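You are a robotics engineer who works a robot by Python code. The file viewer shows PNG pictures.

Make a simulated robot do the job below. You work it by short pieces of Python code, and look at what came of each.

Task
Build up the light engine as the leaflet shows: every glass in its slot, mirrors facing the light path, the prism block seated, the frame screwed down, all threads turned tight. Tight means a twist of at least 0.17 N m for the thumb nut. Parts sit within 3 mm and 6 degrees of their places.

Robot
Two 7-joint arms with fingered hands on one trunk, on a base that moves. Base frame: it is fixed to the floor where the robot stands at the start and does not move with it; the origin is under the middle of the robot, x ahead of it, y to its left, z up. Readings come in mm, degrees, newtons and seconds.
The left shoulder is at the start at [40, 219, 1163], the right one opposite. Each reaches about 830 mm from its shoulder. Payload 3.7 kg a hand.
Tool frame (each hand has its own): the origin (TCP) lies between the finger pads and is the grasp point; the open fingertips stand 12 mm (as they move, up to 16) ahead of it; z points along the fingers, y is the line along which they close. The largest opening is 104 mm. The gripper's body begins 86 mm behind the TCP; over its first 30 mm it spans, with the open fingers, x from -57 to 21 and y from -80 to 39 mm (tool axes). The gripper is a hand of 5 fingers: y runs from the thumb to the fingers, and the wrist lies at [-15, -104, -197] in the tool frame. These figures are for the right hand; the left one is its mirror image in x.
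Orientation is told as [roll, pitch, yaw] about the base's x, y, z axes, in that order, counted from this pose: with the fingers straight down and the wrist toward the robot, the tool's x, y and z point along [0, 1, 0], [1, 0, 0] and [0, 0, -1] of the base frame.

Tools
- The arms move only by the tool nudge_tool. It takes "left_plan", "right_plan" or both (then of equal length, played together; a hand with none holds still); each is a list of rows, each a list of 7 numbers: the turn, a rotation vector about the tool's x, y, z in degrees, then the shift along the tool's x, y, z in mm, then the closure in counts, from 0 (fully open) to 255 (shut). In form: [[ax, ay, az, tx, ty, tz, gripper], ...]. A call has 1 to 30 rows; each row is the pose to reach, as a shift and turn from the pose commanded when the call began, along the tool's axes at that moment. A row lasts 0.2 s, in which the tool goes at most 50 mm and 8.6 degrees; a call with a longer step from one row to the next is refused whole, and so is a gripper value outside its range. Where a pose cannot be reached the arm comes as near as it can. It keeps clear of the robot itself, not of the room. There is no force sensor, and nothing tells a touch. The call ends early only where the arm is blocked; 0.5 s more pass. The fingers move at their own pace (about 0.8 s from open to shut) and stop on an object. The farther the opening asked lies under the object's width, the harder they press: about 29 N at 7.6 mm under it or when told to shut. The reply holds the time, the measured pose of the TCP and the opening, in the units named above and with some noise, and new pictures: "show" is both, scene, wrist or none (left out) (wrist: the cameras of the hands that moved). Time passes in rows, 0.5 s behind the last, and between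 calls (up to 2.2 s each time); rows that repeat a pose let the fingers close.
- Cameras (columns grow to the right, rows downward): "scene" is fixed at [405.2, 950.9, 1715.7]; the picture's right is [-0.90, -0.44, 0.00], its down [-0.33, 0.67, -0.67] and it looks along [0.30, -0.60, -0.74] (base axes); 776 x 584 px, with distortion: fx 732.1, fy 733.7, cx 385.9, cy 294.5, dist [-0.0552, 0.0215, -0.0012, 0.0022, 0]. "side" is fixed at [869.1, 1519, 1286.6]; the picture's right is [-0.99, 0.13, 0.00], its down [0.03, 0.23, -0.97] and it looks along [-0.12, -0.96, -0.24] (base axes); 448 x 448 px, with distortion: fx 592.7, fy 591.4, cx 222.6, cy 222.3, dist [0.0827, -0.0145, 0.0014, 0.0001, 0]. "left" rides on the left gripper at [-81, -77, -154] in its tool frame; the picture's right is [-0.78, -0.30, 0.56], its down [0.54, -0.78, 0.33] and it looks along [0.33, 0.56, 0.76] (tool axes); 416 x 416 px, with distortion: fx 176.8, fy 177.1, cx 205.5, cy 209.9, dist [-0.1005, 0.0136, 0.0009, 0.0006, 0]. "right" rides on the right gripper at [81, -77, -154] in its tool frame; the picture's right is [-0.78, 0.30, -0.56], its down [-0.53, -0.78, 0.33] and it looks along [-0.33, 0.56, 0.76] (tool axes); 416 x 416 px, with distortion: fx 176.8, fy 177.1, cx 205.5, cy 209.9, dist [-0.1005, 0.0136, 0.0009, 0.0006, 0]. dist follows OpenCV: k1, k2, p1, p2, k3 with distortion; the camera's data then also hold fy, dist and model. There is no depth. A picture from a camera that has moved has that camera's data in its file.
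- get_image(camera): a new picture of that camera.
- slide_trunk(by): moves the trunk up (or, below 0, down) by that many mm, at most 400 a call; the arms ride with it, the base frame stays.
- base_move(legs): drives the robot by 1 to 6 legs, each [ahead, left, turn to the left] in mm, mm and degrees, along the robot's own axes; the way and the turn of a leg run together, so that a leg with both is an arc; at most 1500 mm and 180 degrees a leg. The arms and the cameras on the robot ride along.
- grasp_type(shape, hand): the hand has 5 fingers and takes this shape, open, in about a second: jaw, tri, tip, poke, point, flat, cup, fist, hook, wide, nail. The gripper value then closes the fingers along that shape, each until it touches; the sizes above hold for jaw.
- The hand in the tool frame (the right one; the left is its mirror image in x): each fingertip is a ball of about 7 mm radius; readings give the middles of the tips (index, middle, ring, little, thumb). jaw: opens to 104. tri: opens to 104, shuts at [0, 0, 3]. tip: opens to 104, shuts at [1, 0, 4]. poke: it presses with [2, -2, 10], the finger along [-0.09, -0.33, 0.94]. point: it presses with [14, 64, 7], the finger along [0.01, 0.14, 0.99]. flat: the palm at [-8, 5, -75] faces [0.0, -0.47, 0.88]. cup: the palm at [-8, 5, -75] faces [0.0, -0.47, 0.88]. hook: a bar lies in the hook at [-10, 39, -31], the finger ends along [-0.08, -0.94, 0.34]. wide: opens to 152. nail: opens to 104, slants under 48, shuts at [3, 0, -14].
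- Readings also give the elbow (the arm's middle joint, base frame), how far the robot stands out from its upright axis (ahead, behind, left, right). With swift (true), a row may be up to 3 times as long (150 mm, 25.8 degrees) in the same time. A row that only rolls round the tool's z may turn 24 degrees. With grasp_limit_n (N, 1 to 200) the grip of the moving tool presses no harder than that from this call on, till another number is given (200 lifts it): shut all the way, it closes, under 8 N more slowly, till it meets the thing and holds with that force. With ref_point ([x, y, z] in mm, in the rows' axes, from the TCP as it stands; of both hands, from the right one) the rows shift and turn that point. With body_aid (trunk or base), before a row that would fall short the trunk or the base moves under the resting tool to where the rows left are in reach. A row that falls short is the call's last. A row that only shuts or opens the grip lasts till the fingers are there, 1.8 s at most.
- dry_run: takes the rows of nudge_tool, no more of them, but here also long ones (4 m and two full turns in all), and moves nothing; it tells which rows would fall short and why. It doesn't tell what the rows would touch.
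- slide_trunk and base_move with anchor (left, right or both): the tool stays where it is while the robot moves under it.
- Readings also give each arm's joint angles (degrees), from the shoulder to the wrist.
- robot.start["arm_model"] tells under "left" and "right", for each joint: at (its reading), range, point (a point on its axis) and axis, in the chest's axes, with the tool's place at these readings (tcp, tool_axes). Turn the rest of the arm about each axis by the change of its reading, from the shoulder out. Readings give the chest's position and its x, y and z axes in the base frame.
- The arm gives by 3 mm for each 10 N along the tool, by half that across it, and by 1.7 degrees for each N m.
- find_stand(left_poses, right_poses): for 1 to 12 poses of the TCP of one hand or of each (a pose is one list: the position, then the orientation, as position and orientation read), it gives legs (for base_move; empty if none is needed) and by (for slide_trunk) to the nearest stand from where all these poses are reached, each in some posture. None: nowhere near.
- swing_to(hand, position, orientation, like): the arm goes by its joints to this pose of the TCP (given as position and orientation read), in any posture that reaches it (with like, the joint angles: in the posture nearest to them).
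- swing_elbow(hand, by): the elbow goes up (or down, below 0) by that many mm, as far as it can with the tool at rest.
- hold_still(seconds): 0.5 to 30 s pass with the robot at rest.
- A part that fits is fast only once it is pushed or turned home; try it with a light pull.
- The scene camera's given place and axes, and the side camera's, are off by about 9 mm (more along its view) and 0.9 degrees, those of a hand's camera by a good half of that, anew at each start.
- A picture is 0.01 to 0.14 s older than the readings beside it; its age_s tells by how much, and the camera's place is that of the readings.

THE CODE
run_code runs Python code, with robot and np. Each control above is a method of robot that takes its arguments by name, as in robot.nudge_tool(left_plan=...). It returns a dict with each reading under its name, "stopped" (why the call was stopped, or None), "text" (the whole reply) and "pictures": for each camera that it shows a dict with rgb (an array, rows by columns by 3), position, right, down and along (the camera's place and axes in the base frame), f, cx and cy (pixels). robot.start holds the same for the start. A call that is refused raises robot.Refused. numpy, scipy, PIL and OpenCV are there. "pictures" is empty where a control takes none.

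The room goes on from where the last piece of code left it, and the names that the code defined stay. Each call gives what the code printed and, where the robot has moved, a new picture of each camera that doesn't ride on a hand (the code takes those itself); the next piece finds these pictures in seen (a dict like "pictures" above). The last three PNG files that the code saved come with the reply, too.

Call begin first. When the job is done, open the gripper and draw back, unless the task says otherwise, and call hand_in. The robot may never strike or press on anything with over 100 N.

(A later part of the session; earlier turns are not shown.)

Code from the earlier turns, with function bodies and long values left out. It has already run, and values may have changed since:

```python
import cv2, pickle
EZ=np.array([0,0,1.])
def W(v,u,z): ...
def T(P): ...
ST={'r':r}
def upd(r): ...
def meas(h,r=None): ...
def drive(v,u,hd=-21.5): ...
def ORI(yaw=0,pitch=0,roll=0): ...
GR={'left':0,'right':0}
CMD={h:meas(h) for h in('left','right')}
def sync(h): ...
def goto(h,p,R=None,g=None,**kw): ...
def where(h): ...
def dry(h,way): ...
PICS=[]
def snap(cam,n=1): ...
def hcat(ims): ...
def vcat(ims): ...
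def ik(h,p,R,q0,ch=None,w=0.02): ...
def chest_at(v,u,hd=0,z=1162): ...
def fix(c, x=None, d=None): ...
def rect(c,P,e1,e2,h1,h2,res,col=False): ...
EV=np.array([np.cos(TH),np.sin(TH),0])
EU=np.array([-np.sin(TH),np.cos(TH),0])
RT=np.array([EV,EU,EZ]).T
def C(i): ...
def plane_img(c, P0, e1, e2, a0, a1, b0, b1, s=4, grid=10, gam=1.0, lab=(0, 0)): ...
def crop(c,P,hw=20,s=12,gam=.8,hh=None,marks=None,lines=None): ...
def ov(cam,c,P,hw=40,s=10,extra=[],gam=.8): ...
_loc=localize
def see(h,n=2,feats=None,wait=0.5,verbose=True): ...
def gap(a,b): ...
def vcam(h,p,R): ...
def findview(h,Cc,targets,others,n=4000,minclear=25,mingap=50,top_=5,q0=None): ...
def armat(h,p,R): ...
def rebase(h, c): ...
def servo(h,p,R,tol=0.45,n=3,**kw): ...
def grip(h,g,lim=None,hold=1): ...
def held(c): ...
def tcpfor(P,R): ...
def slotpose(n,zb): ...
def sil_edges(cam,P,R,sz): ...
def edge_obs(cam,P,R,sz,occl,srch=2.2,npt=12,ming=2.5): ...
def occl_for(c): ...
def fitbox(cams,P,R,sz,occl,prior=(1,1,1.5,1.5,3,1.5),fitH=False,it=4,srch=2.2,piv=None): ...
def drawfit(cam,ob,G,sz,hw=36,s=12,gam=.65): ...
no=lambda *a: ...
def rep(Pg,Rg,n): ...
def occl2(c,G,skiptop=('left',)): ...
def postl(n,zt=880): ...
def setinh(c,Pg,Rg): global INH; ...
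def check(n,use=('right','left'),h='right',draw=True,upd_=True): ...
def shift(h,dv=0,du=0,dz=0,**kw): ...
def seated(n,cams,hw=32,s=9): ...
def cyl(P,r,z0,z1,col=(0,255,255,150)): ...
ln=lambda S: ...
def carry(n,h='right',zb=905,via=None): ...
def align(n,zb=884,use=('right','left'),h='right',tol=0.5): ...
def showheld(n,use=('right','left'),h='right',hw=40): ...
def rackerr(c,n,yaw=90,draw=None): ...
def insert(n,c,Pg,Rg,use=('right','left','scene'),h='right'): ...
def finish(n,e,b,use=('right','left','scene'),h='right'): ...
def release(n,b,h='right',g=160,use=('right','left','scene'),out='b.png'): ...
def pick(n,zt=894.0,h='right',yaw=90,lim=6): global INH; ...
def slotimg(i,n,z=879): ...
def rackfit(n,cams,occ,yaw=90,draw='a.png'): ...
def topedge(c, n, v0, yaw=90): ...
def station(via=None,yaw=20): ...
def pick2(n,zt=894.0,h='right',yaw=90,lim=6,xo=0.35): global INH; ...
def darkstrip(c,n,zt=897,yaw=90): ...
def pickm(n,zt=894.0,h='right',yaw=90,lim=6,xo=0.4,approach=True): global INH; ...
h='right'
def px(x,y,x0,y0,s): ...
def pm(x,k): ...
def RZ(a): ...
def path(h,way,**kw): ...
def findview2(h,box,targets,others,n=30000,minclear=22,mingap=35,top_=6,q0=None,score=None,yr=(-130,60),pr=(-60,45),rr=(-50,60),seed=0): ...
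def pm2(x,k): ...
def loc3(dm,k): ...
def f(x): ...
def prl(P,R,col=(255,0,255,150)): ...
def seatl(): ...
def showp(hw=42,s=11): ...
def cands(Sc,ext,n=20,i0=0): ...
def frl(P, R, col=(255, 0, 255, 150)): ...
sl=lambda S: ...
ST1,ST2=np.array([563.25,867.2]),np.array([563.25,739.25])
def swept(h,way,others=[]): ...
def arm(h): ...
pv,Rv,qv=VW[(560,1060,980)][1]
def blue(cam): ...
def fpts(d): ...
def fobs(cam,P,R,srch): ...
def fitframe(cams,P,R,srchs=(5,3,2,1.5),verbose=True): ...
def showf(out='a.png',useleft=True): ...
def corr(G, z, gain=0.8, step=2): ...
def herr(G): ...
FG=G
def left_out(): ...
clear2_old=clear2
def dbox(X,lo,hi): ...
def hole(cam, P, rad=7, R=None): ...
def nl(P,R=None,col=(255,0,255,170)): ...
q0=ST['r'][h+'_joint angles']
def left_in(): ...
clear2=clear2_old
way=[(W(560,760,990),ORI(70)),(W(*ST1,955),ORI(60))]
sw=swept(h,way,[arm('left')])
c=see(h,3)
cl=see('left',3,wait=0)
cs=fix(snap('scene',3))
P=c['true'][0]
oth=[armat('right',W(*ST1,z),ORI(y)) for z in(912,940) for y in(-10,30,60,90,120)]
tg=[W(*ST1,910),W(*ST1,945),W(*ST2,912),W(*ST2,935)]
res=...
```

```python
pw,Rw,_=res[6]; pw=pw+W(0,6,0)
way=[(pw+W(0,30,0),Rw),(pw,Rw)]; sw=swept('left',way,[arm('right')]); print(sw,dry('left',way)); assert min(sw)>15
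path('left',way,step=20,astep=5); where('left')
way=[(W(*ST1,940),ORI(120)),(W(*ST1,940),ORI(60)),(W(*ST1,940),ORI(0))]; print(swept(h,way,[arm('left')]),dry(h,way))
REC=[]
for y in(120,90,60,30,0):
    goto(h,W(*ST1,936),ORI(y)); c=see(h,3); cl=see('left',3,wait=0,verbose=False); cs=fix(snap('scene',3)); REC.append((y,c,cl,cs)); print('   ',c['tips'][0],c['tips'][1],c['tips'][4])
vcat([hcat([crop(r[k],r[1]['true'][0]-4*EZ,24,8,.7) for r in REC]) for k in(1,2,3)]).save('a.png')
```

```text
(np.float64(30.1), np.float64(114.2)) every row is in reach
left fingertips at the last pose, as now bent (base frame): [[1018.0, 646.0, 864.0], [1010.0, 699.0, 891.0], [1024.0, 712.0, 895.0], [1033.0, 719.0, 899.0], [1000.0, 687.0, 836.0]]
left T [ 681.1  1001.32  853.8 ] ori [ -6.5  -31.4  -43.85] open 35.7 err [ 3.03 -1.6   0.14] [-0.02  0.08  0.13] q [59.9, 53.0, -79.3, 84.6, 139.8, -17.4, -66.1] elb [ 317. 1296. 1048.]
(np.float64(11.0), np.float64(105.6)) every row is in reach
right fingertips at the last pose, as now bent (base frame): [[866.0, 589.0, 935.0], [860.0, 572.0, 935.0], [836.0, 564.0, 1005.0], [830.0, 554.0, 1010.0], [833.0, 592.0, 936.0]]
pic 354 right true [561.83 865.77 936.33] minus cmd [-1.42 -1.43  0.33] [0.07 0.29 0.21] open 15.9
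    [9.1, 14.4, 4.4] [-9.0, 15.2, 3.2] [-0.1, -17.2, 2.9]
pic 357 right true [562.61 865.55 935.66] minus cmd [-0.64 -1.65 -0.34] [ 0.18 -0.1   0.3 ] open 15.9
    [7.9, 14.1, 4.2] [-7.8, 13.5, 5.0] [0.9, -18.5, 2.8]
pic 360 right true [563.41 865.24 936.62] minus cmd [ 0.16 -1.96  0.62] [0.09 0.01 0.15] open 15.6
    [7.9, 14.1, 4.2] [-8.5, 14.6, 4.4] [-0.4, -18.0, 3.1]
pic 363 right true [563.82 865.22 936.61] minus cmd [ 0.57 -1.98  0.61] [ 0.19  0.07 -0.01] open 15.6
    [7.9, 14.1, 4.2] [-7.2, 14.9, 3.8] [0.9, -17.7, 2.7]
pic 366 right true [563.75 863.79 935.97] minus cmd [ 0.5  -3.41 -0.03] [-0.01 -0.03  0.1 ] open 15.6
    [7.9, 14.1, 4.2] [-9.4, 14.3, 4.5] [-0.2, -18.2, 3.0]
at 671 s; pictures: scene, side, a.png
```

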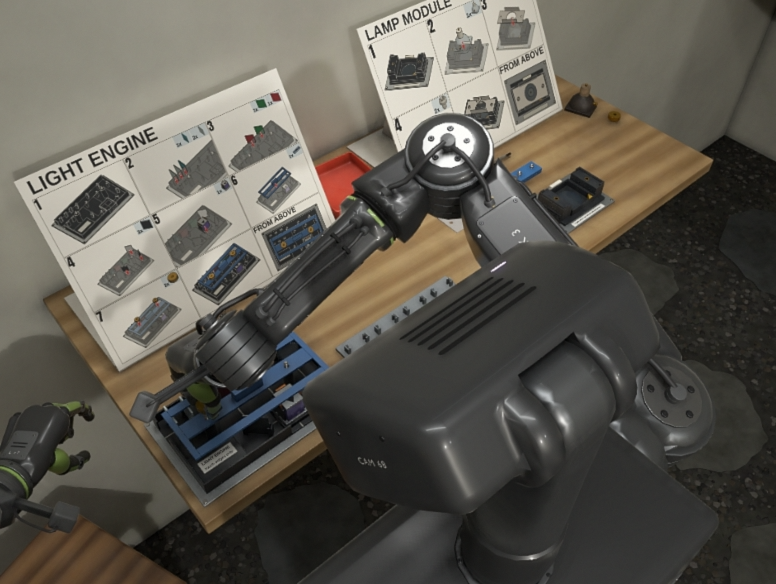

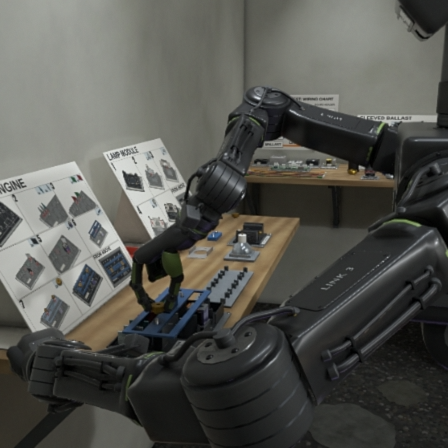

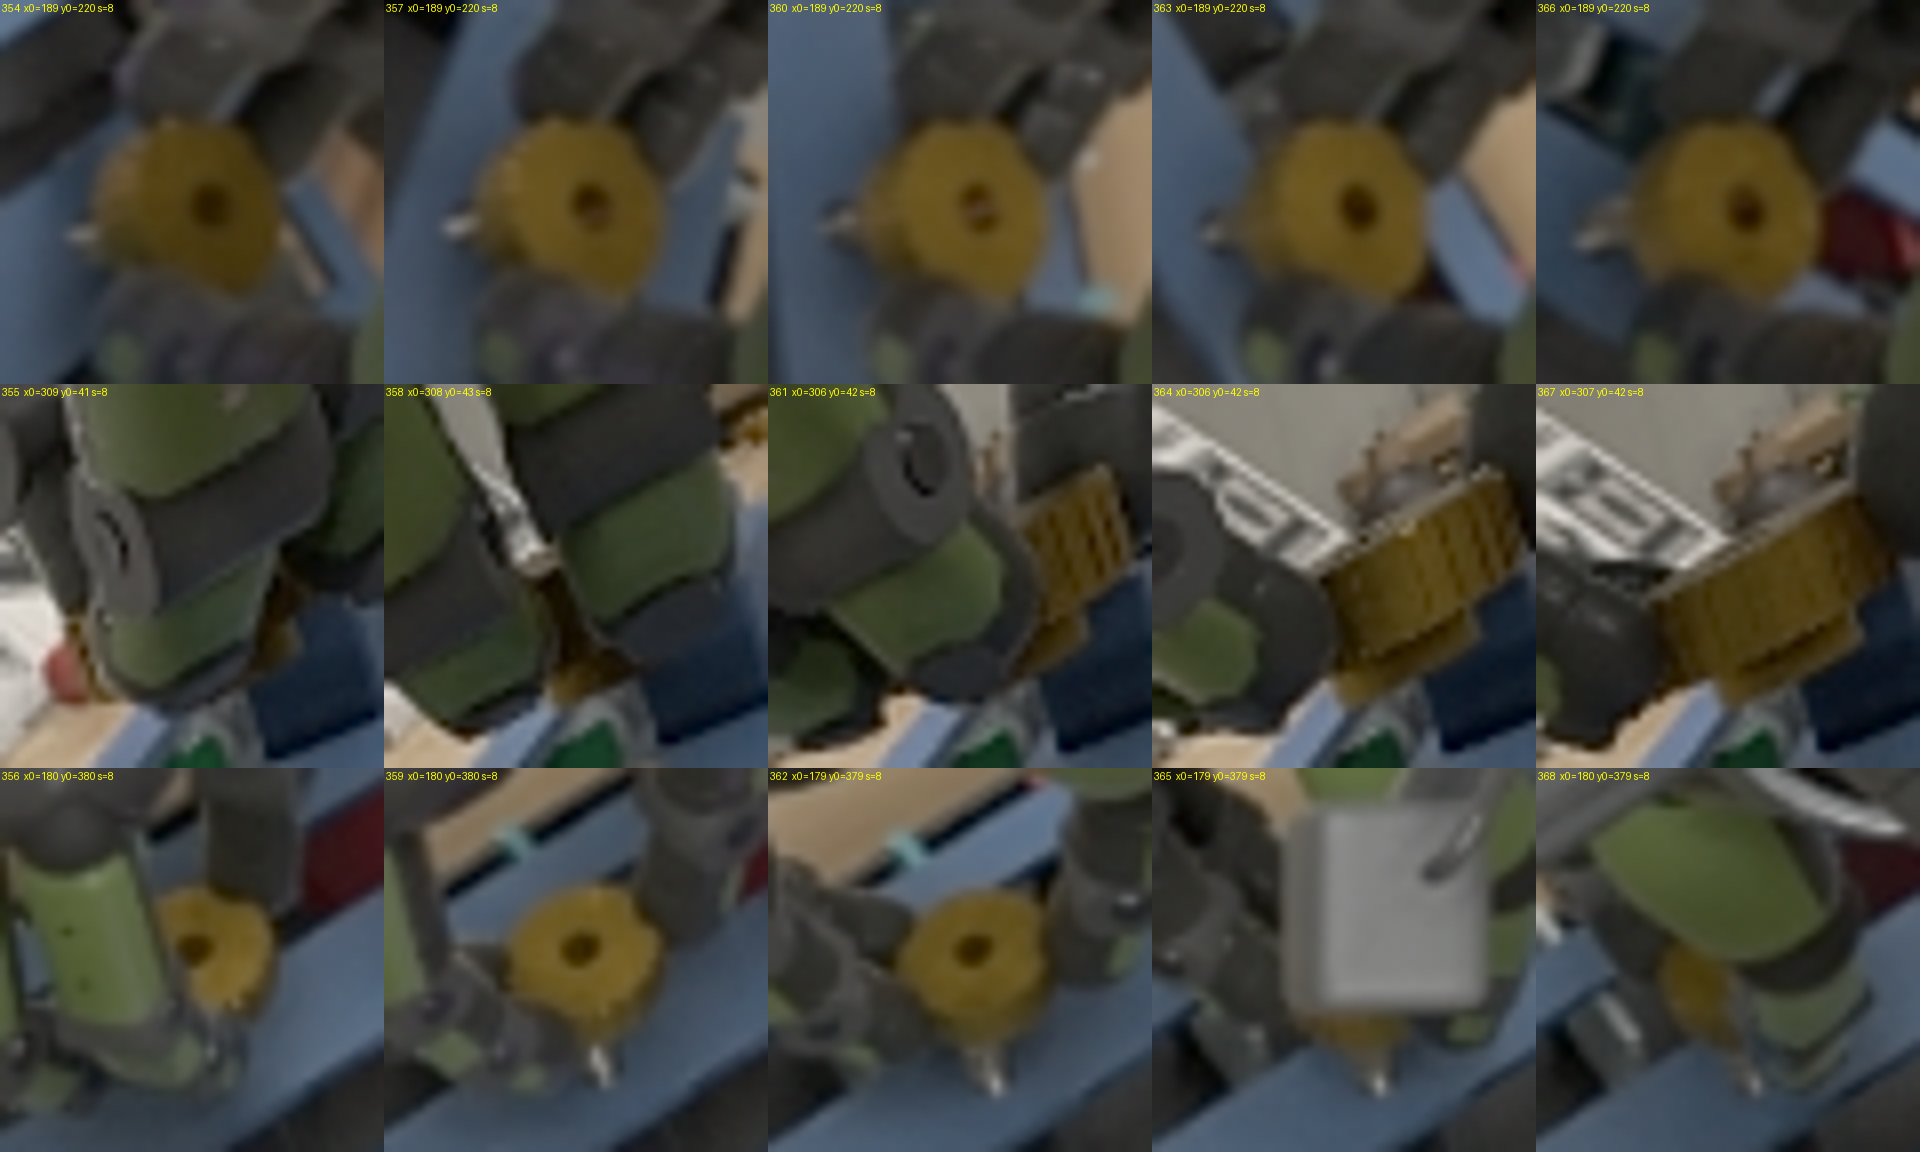

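```python
A=np.zeros((3,3)); bb=np.zeros(3); rays=[]
for y,c,cl,cs in REC:
    p,R=c['true']
    for cam in([c,cs] if y>=60 else [c]):
        P=hole(cam,p+R@[-1.5,0,0]); o=R.T@(cam['position']-p); d=R.T@(P-cam['position']); d/=np.linalg.norm(d); rays.append((o,d,y,cam['cam']))
        M=np.eye(3)-np.outer(d,d); A+=M; bb+=M@o
X=np.linalg.solve(A,bb); print(X)
for o,d,y,k in rays: print(y,k,o+d*(X[2]-o[2])/d[2])
def nl(P,R=None,col=(255,0,255,170)):
    R=RT if R is None else R; t=np.linspace(0,2*np.pi,40)[:,None]; ring=np.cos(t)*R[:,0]+np.sin(t)*R[:,1]
    return [(P+12.6*ring,col),(P+12.6*ring-9*R[:,2],col),(P+3.1*ring,(0,255,255,170)),(P+9*ring-13*R[:,2],(0,255,0,170))]
hcat([crop(cl,c['true'][0]-4*EZ,24,13,.6,lines=nl(c['true'][0]+c['true'][1]@X)) for y,c,cl,cs in REC[2:]]).save('a.png')
```

```text
[-1.04 -1.23  1.48]
120 right [-1.31 -0.87  1.48]
120 scene [-0.89 -0.74  1.48]
90 right [-0.56 -0.59  1.48]
90 scene [-0.52 -1.58  1.48]
60 right [-1.35 -0.94  1.48]
60 scene [-1.04 -1.57  1.48]
30 right [-0.91 -1.51  1.48]
0 right [-1.72 -1.64  1.48]
at 671 s; pictures: a.png
```

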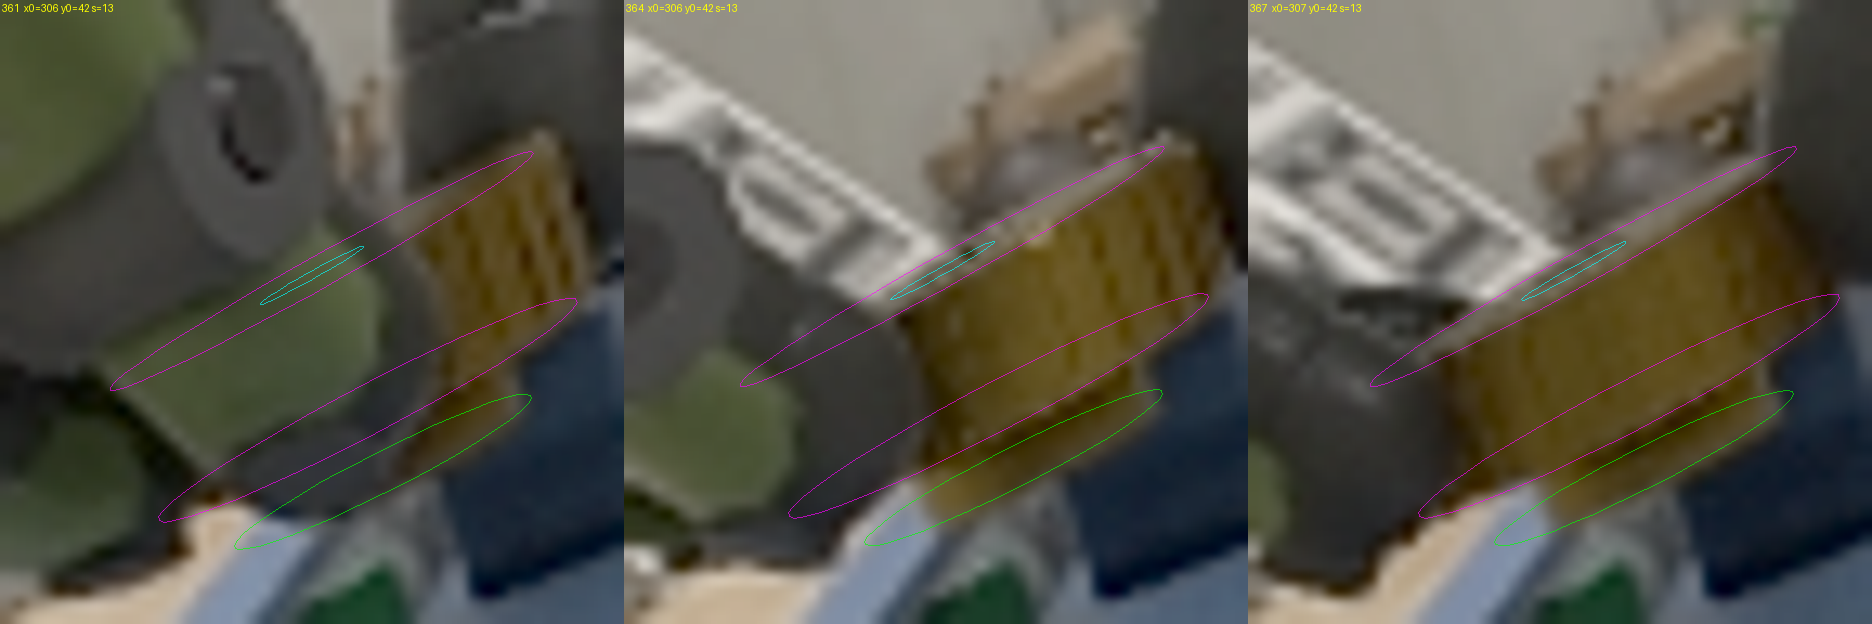

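```python
def nl(P,R=None,col=(255,0,255,170)):
    R=RT if R is None else R; t=np.linspace(0,2*np.pi,40)[:,None]; ring=np.cos(t)*R[:,0]+np.sin(t)*R[:,1]
    return [(P+12.6*ring,col),(P+12.6*ring-9*R[:,2],col),(P+3.1*ring,(0,255,255,170)),(P+7*ring-13*R[:,2],(0,255,0,170))]
def stl(S): return cyl(W(*S,0),3,903.3,912,(255,255,255,170))
y,c,cl,cs=REC[-1]; print(_loc(PICS[cl['id']],None,True)['id'])
hcat([crop(cl,W(*ST1,920),40,12,.6,lines=nl(c['true'][0]+c['true'][1]@X)+stl(ST1)+frl(*FG)),crop(c,W(*ST1,920),30,16,.6,lines=nl(c['true'][0]+c['true'][1]@X)+stl(ST1))]).save('a.png')
```

```text
loc 367 n 70 [] med 0.06 tcp true [ 680.63 1002.11  852.16] d [0.63 0.48 0.26]
367
at 671 s; pictures: a.png
```

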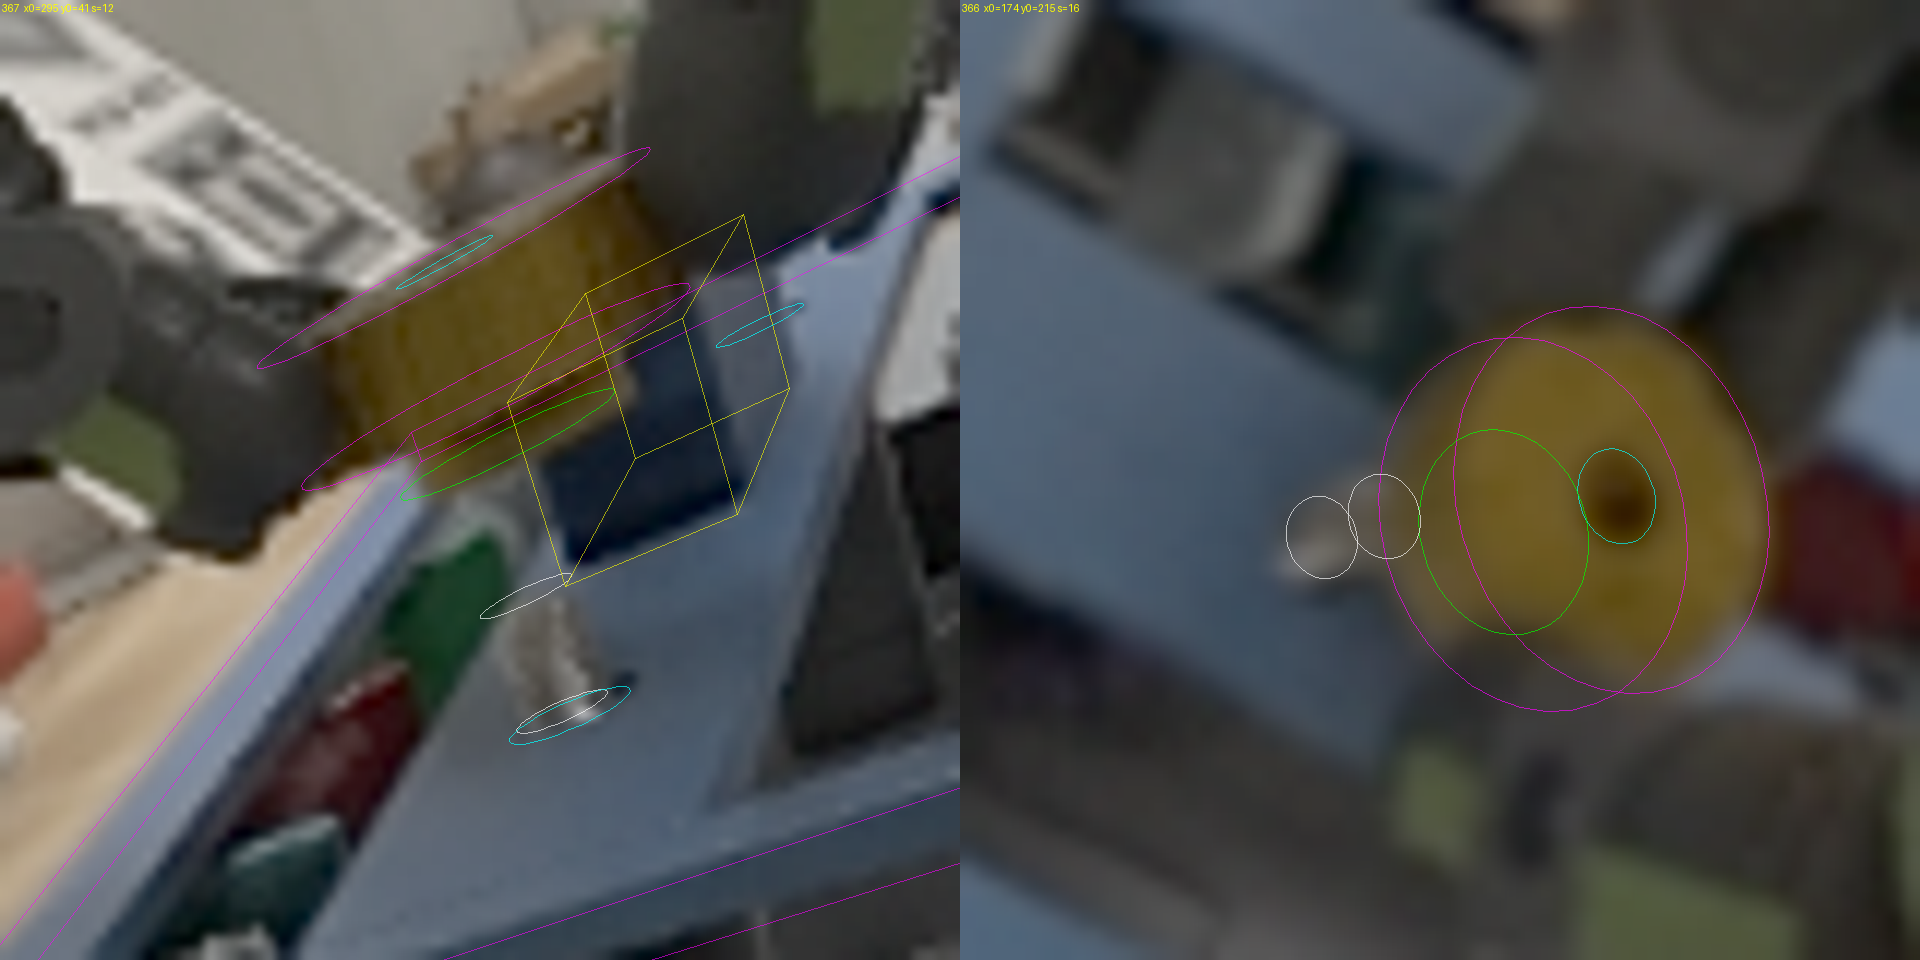

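```python
AX=np.array([-0.7,-2.0,1.0])   # nut's top centre in the tool frame
ERR={120:(-1.42,-1.43),90:(-0.64,-1.65),60:(0.16,-1.96),30:(0.57,-1.98),0:(0.5,-3.0),-30:(0.3,-3.6)}
OFF=np.zeros(3)
def npose(S,y,zt):
    ys=sorted(ERR); e=[np.interp(y,ys,[ERR[k][j] for k in ys]) for j in(0,1)]; R=ORI(y)
    return W(S[0]-e[0]+OFF[0],S[1]-e[1]+OFF[1],zt+OFF[2])-R@AX,R
def sideimg(cl,S,s=16,z0=898,z1=934,hw=20,grid=2):
    d=T(cl['position'])[:2]-S; d/=np.linalg.norm(d); e=W(d[1],-d[0],0)*-1
    return plane_img(cl,W(*S,0),e,EZ,-hw,hw,z0,z1,s,grid,.6)
def shown(S,out='a.png'):
    c=see(h,3,verbose=False); cl=see('left',3,wait=0,verbose=False); cs=fix(snap('scene',3)); p,R=c['true']; P=p+R@AX
    Ph=hole(c,P); print('tcp',T(p),'nut top (by hand)',T(P),'bore in tool',R.T@(Ph-p),'open',ST['r'][h+'_opening'],c['tips'][0],c['tips'][1],c['tips'][4])
    L=nl(P)+stl(S)
    hcat([sideimg(cl,S),crop(c,P-5*EZ,24,12,.6,lines=L),crop(cs,P-5*EZ,24,12,.6,lines=L)]).save(out)
    return c,cl,cs,T(P)
goto(h,*npose(ST1,30,934)); goto(h,*npose(ST1,30,927.5),step=2)
c,cl,cs,b=shown(ST1)
```

```text
tcp [564.69 868.21 928.38] nut top (by hand) [563.32 866.61 927.37] bore in tool [-1.57 -1.38  1.  ] open 15.3 [9.2, 13.1, 4.1] [-9.4, 14.3, 4.5] [-1.2, -18.3, 3.0]
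at 674 s; pictures: scene, side, a.png
```

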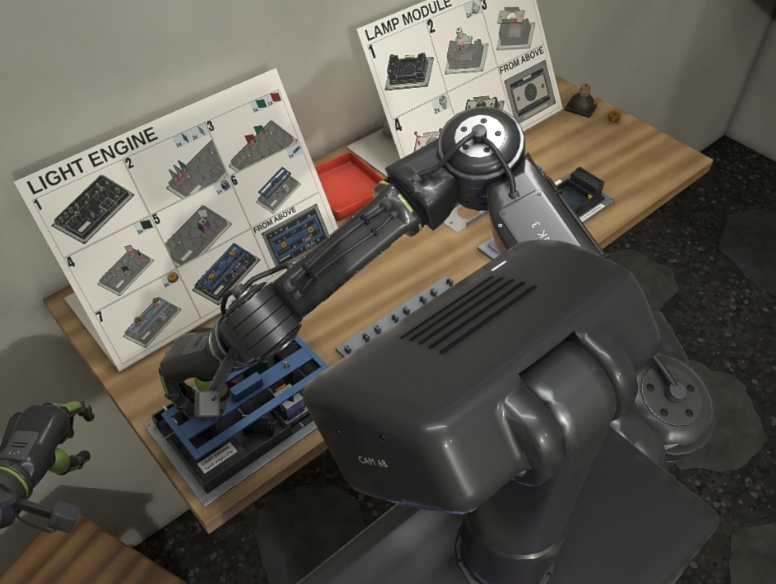

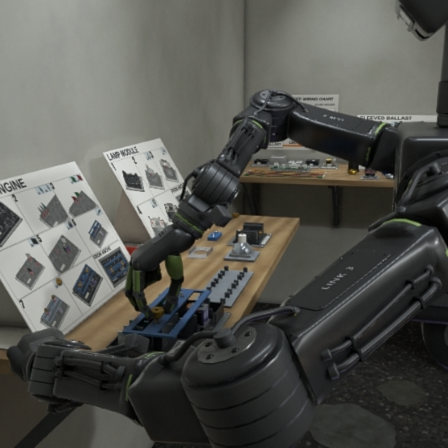

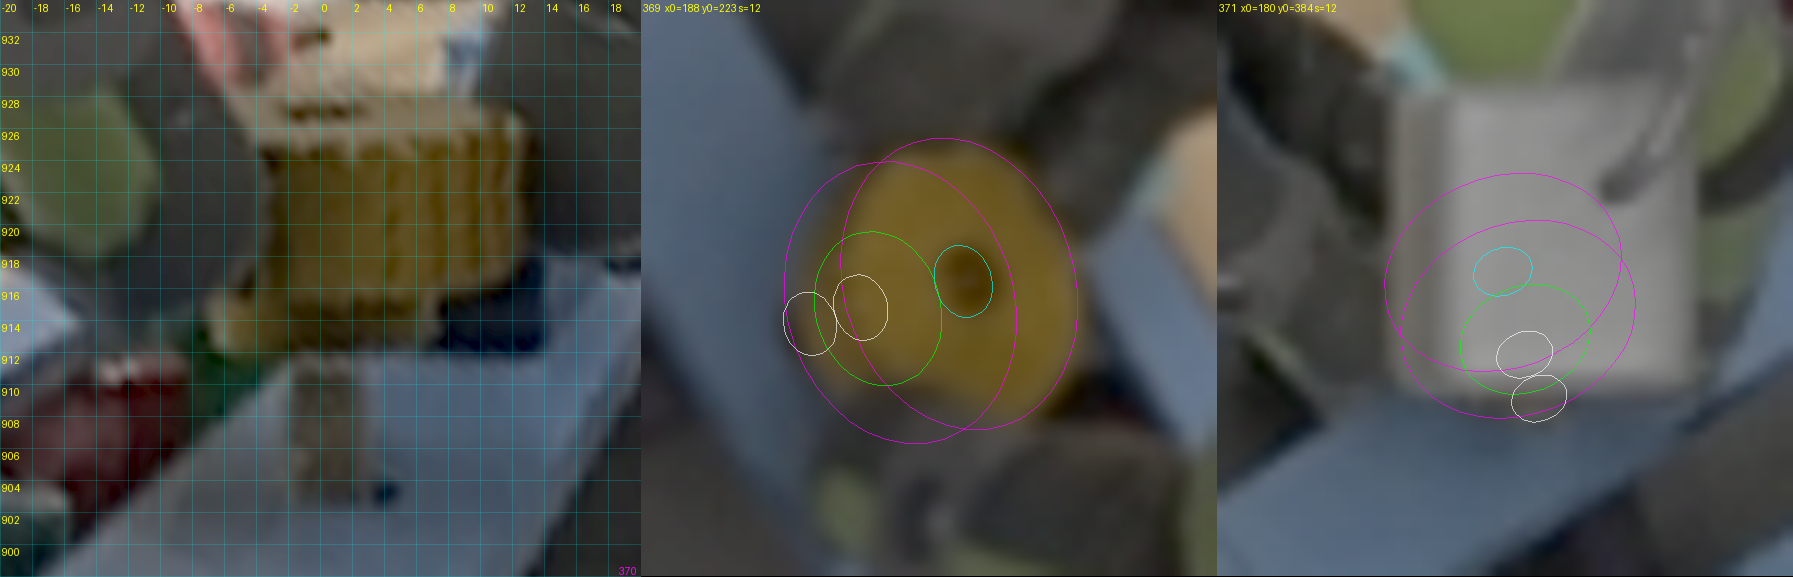

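```python
OFF[:]=[0,0.7,0]; ims=[]
for zt in(927.5,926,924.5,923.5):
    goto(h,*npose(ST1,30,zt),step=1); c,cl,cs,b=shown(ST1); ims.append(sideimg(cl,ST1,15,hw=16))
hcat(ims).save('b.png')
```

```text
tcp [564.69 868.26 928.54] nut top (by hand) [563.31 866.65 927.53] bore in tool [-1.48 -1.79  1.  ] open 15.3 [9.2, 13.1, 4.1] [-9.4, 14.3, 4.5] [-1.2, -18.3, 3.0]
tcp [564.73 869.31 926.96] nut top (by hand) [563.36 867.71 925.95] bore in tool [-0.98 -1.89  1.  ] open 15.4 [8.5, 14.2, 3.9] [-9.4, 14.3, 4.5] [0.4, -17.2, 3.1]
tcp [565.19 869.49 925.68] nut top (by hand) [563.81 867.89 924.67] bore in tool [-1.25 -2.09  1.  ] open 15.4 [8.3, 13.3, 4.3] [-9.4, 14.3, 4.5] [0.2, -17.4, 3.4]
tcp [564.9  868.97 924.52] nut top (by hand) [563.52 867.37 923.51] bore in tool [-1.24 -2.04  1.  ] open 15.4 [8.3, 13.3, 4.3] [-9.4, 14.3, 4.5] [0.2, -17.4, 3.4]
at 678 s; pictures: scene, side, a.png, b.png
```

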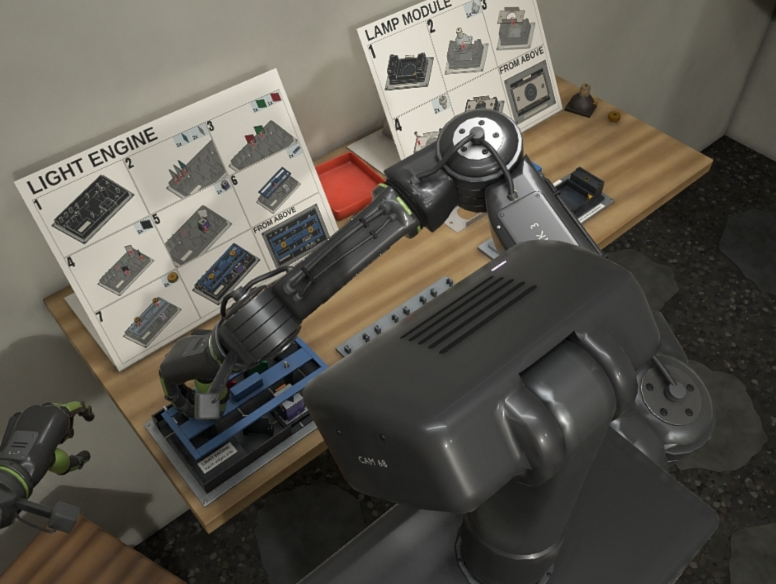

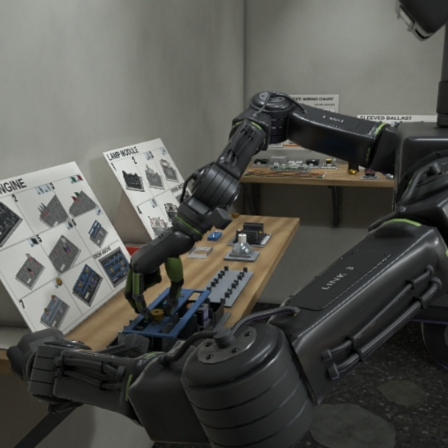

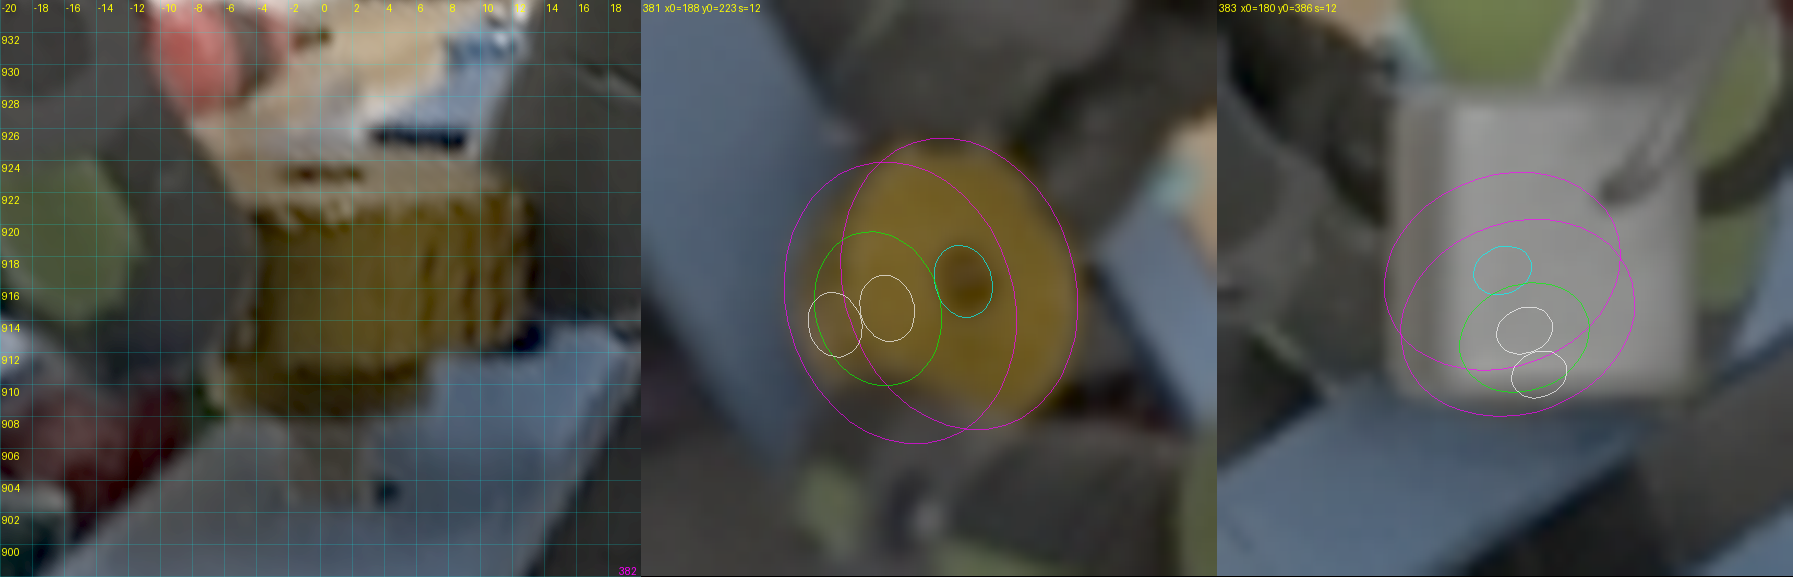

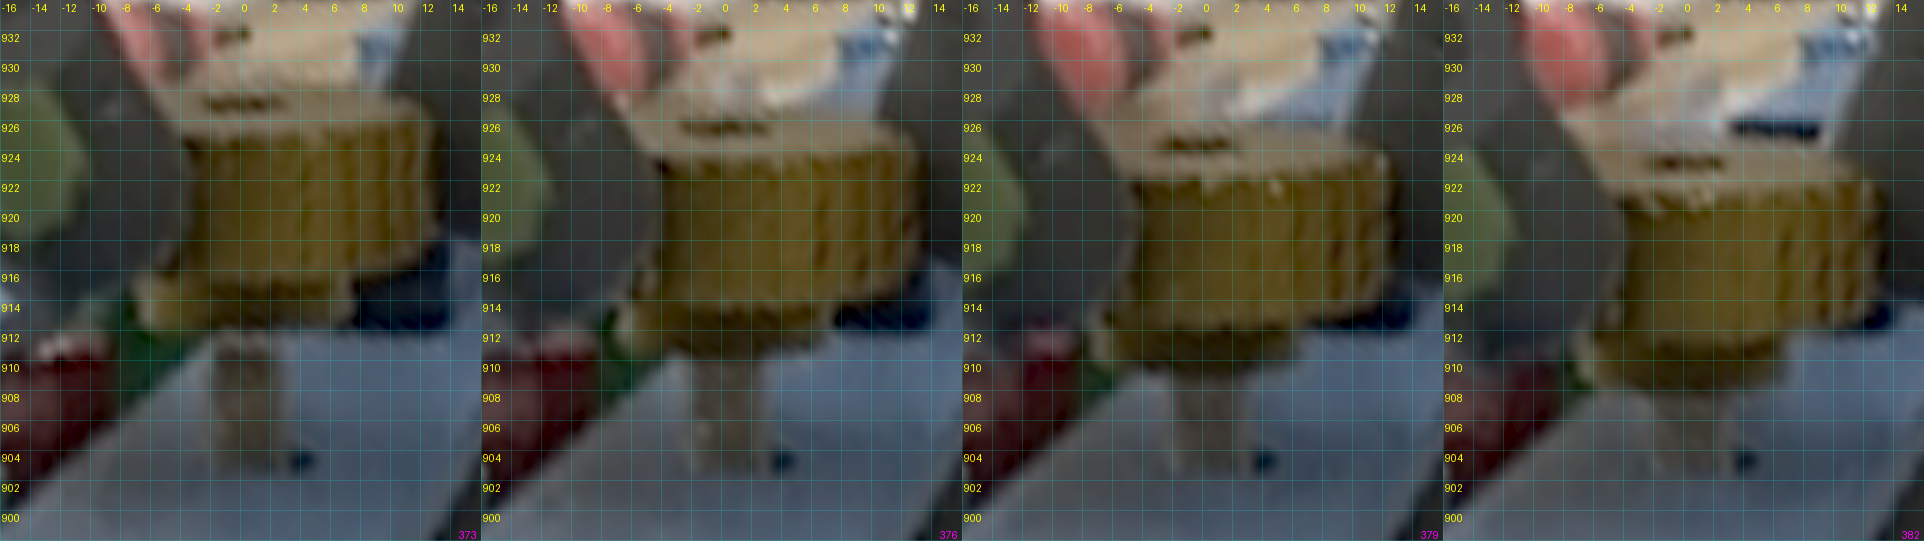

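```python
def nutz(cl,S,z0,rng_=2.5):
    d=T(cl['position'])[:2]-S; d/=np.linalg.norm(d); e=W(d[1],-d[0],0)*-1
    im,ok,_=rect(cl,W(*S,z0),e,EZ,2.0,rng_,0.1,True); g=im.astype(float).sum(2).mean(1); zs=z0+np.linspace(-rng_,rng_,len(g))
    g2=cv2.GaussianBlur(g[:,None],(0,0),2)[:,0]; 
    sc=np.array([min(g2[k-10],g2[k+10])-g2[k] if 10<=k<len(g)-10 else -99 for k in range(len(g))]); k=sc.argmax()
    w=np.clip(min(g2[k-10],g2[k+10])-g2[k-10:k+11],0,None); return (w*zs[k-10:k+11]).sum()/w.sum(),sc[k]
print([nutz(C(i),ST1,z) for i,z in((373,927.5),(376,926),(379,924.5),(382,923.5))])
ims=[]; zprev=923.2
for zt in(922.5,921.5,920.5,919.5):
    goto(h,*npose(ST1,30,zt),step=1); c,cl,cs,b=shown(ST1); ims.append(sideimg(cl,ST1,15,hw=16)); zn,q_=nutz(cl,ST1,zprev-.5,3); zprev=zn; print('   cmd',zt,'seen',zn,q_)
    if zn-zt>0.6: break
hcat(ims).save('b.png')
```

```text
[(np.float64(927.0060043034737), np.float64(110.90382627959256)), (np.float64(925.4782622450747), np.float64(106.82721314954317)), (np.float64(924.2995073219223), np.float64(119.75007754759844)), (np.float64(923.1210735033218), np.float64(123.08107977111474))]
tcp [564.67 868.62 922.56] nut top (by hand) [563.29 867.02 921.55] bore in tool [-0.87 -1.75  1.  ] open 15.4 [8.4, 14.4, 3.6] [-9.4, 14.3, 4.5] [0.2, -17.4, 3.4]
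   cmd 922.5 seen 921.1380102729513 103.07755608632874
tcp [564.82 868.88 922.24] nut top (by hand) [563.44 867.28 921.23] bore in tool [-1.28 -1.85  1.  ] open 15.9 [7.6, 12.5, 4.5] [-9.4, 14.3, 4.5] [-1.1, -17.7, 3.8]
   cmd 921.5 seen 921.1925341049154 111.16533673163431
tcp [564.86 869.   922.07] nut top (by hand) [563.48 867.4  921.05] bore in tool [-1.69 -1.73  1.  ] open 16.4 [7.6, 12.5, 4.5] [-9.4, 14.3, 4.5] [-1.1, -17.7, 3.8]
   cmd 920.5 seen 921.1957466210405 111.16501389619334
at 681 s; pictures: scene, side, a.png, b.png
```

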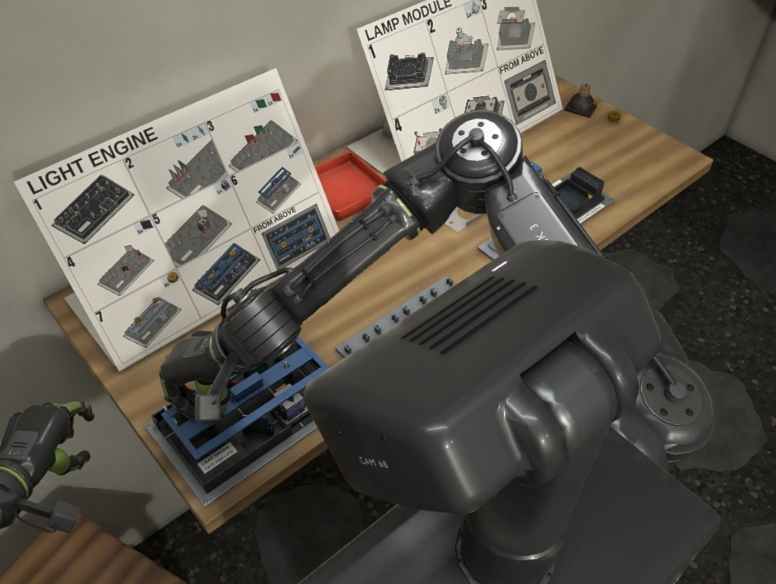

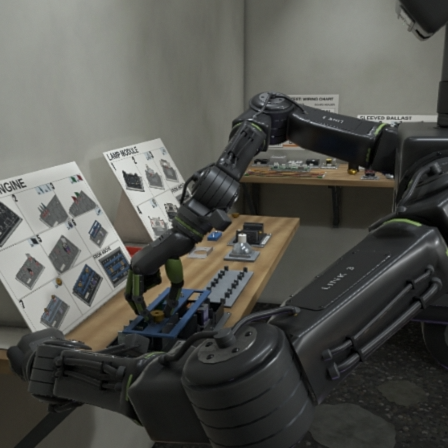

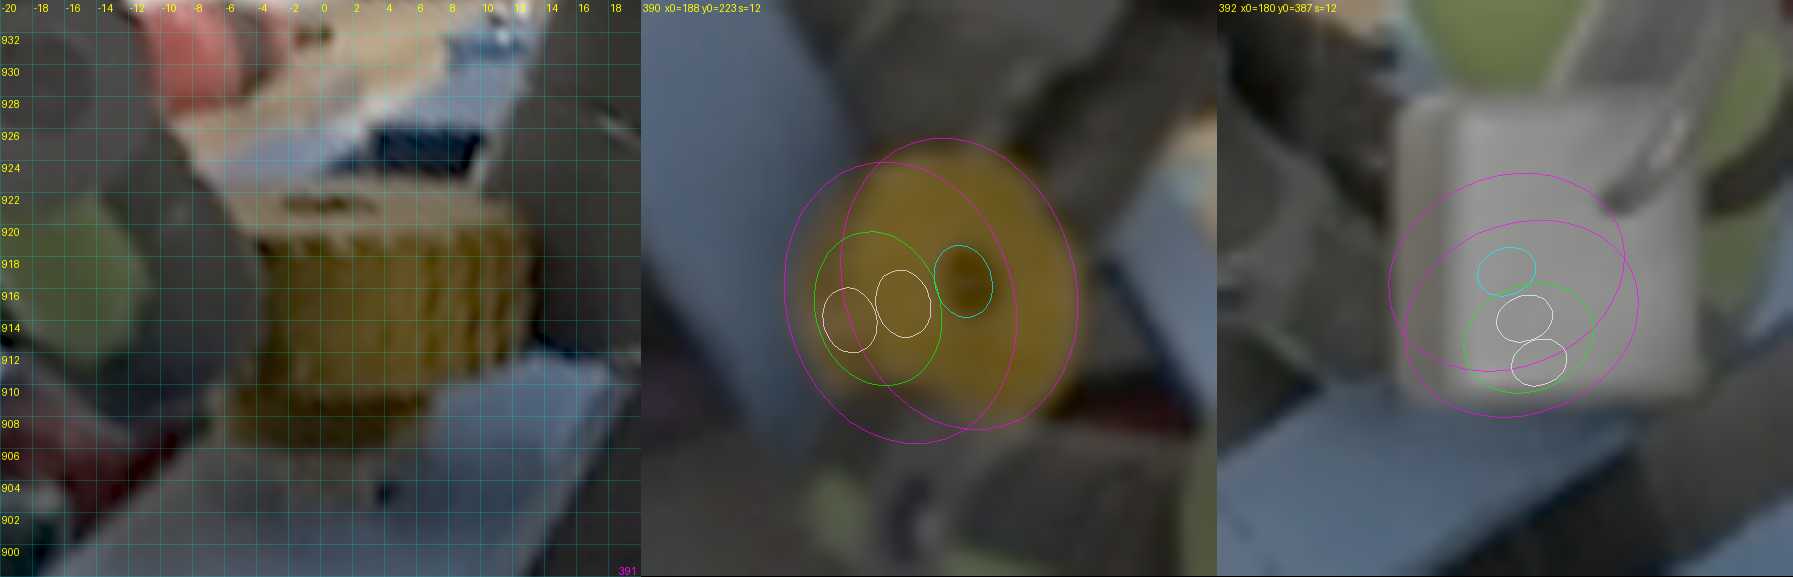

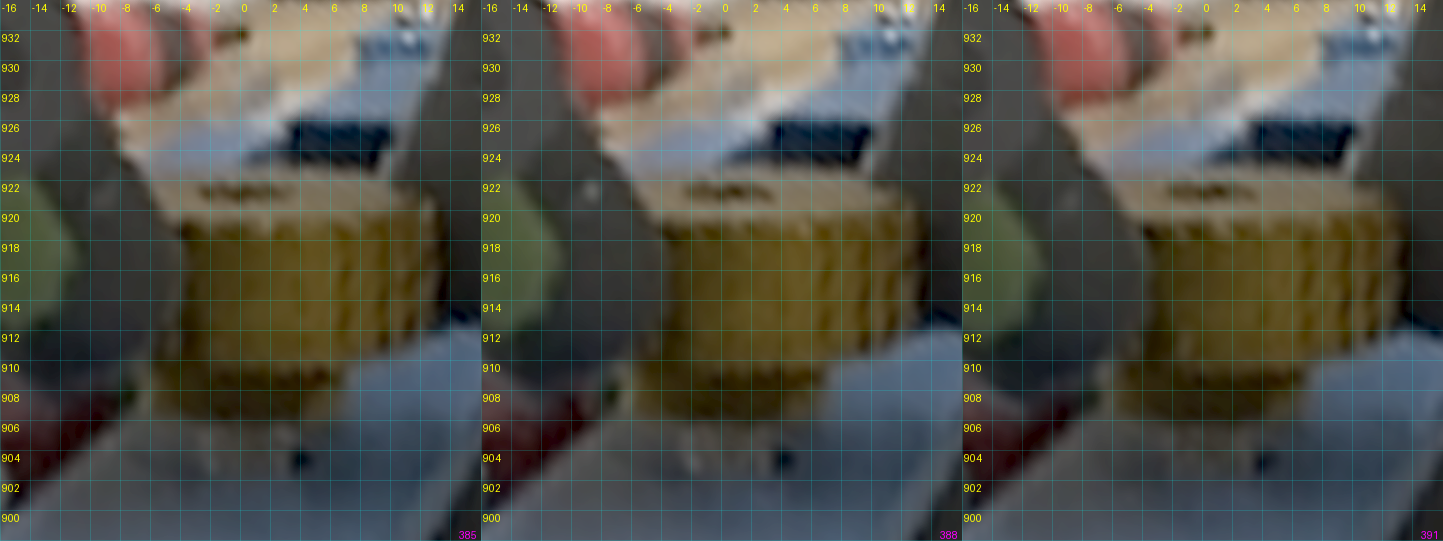

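```python
def arc(S,y0,y1,z0,z1,da=7.5):
    n=int(np.ceil(abs(y1-y0)/da)); return [npose(S,y0+(y1-y0)*k/n,z0+(z1-z0)*k/n) for k in range(1,n+1)]
def yawof(R): return np.degrees(np.arctan2(R[:,1]@EU,R[:,1]@EV))
def hz(S,z0):
    cl=see('left',3,verbose=False); z,q_=nutz(cl,S,z0,2.5); return z,cl
print(dry(h,[npose(ST1,0,920.5),npose(ST1,-15,920.5)]))
path(h,arc(ST1,30,-10,920.5,920.3),astep=8); zn,cl=hz(ST1,921); print(zn); ims=[sideimg(cl,ST1,15,hw=16)]
AX=np.array([-0.5,-1.0,0.0])
LOG=[]
def stroke(S,zn,lim=10,y0=120,y1=0,push=0.5,da=7.5,g=172):
    y=yawof(CMD[h][1]); upd(robot.nudge_tool(**{h+'_plan':[[0,0,0,0,0,0,g]]})); GR[h]=g
    path(h,arc(S,y,y0,zn+.5,zn+.3,8),astep=8.5)
    r=upd(robot.nudge_tool(**{h+'_plan':[[0,0,0,0,0,0,255]]},grasp_limit_n=lim)); GR[h]=255; t0=r[h+'_fingertips']
    r=path(h,arc(S,y0,y1,zn+.3-push,zn+.3-push-.4,da),astep=8.5); t1=r[h+'_fingertips']
    print('   tips',t0[0],t0[1],t0[4],'->',t1[0],t1[1],t1[4],'yaw lag',round(yawof(meas(h)[1])-y1,2))
for k in range(3):
    stroke(ST1,zn); zn,cl=hz(ST1,zn-.3); print(k,zn); LOG.append(zn); ims.append(sideimg(cl,ST1,15,hw=16))
hcat(ims).save('b.png'); c,cl,cs,b=shown(ST1)
```

```text
every row is in reach
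right fingertips at the last pose, as now bent (base frame): [[868.0, 588.0, 917.0], [858.0, 574.0, 917.0], [834.0, 572.0, 987.0], [825.0, 563.0, 992.0], [838.0, 599.0, 918.0]]
921.0787522546495
   tips [8.8, 15.1, 3.6] [-8.9, 15.5, 3.4] [0.6, -17.2, 4.0] -> [8.7, 13.9, 3.2] [-8.8, 15.1, 3.7] [0.6, -17.2, 4.0] yaw lag -0.15
0 920.7367961731694
   tips [8.6, 15.9, 3.6] [-8.9, 16.2, 3.5] [-0.5, -17.7, 3.1] -> [8.7, 15.6, 3.5] [-8.6, 15.4, 4.2] [-1.6, -16.4, 3.8] yaw lag -0.05
1 920.4416395383118
   tips [9.4, 14.8, 2.7] [-8.2, 14.7, 3.8] [0.5, -17.2, 3.2] -> [9.4, 14.2, 3.4] [-8.2, 14.7, 3.8] [0.5, -17.2, 3.2] yaw lag -0.25
2 920.1120412293579
tcp [564.58 867.51 919.99] nut top (by hand) [563.58 867.01 919.99] bore in tool [-0.88 -0.89 -0.  ] open 16.4 [9.4, 14.2, 3.4] [-8.2, 14.7, 3.8] [0.5, -17.2, 3.2]
at 715 s; pictures: scene, side, b.png, a.png
```

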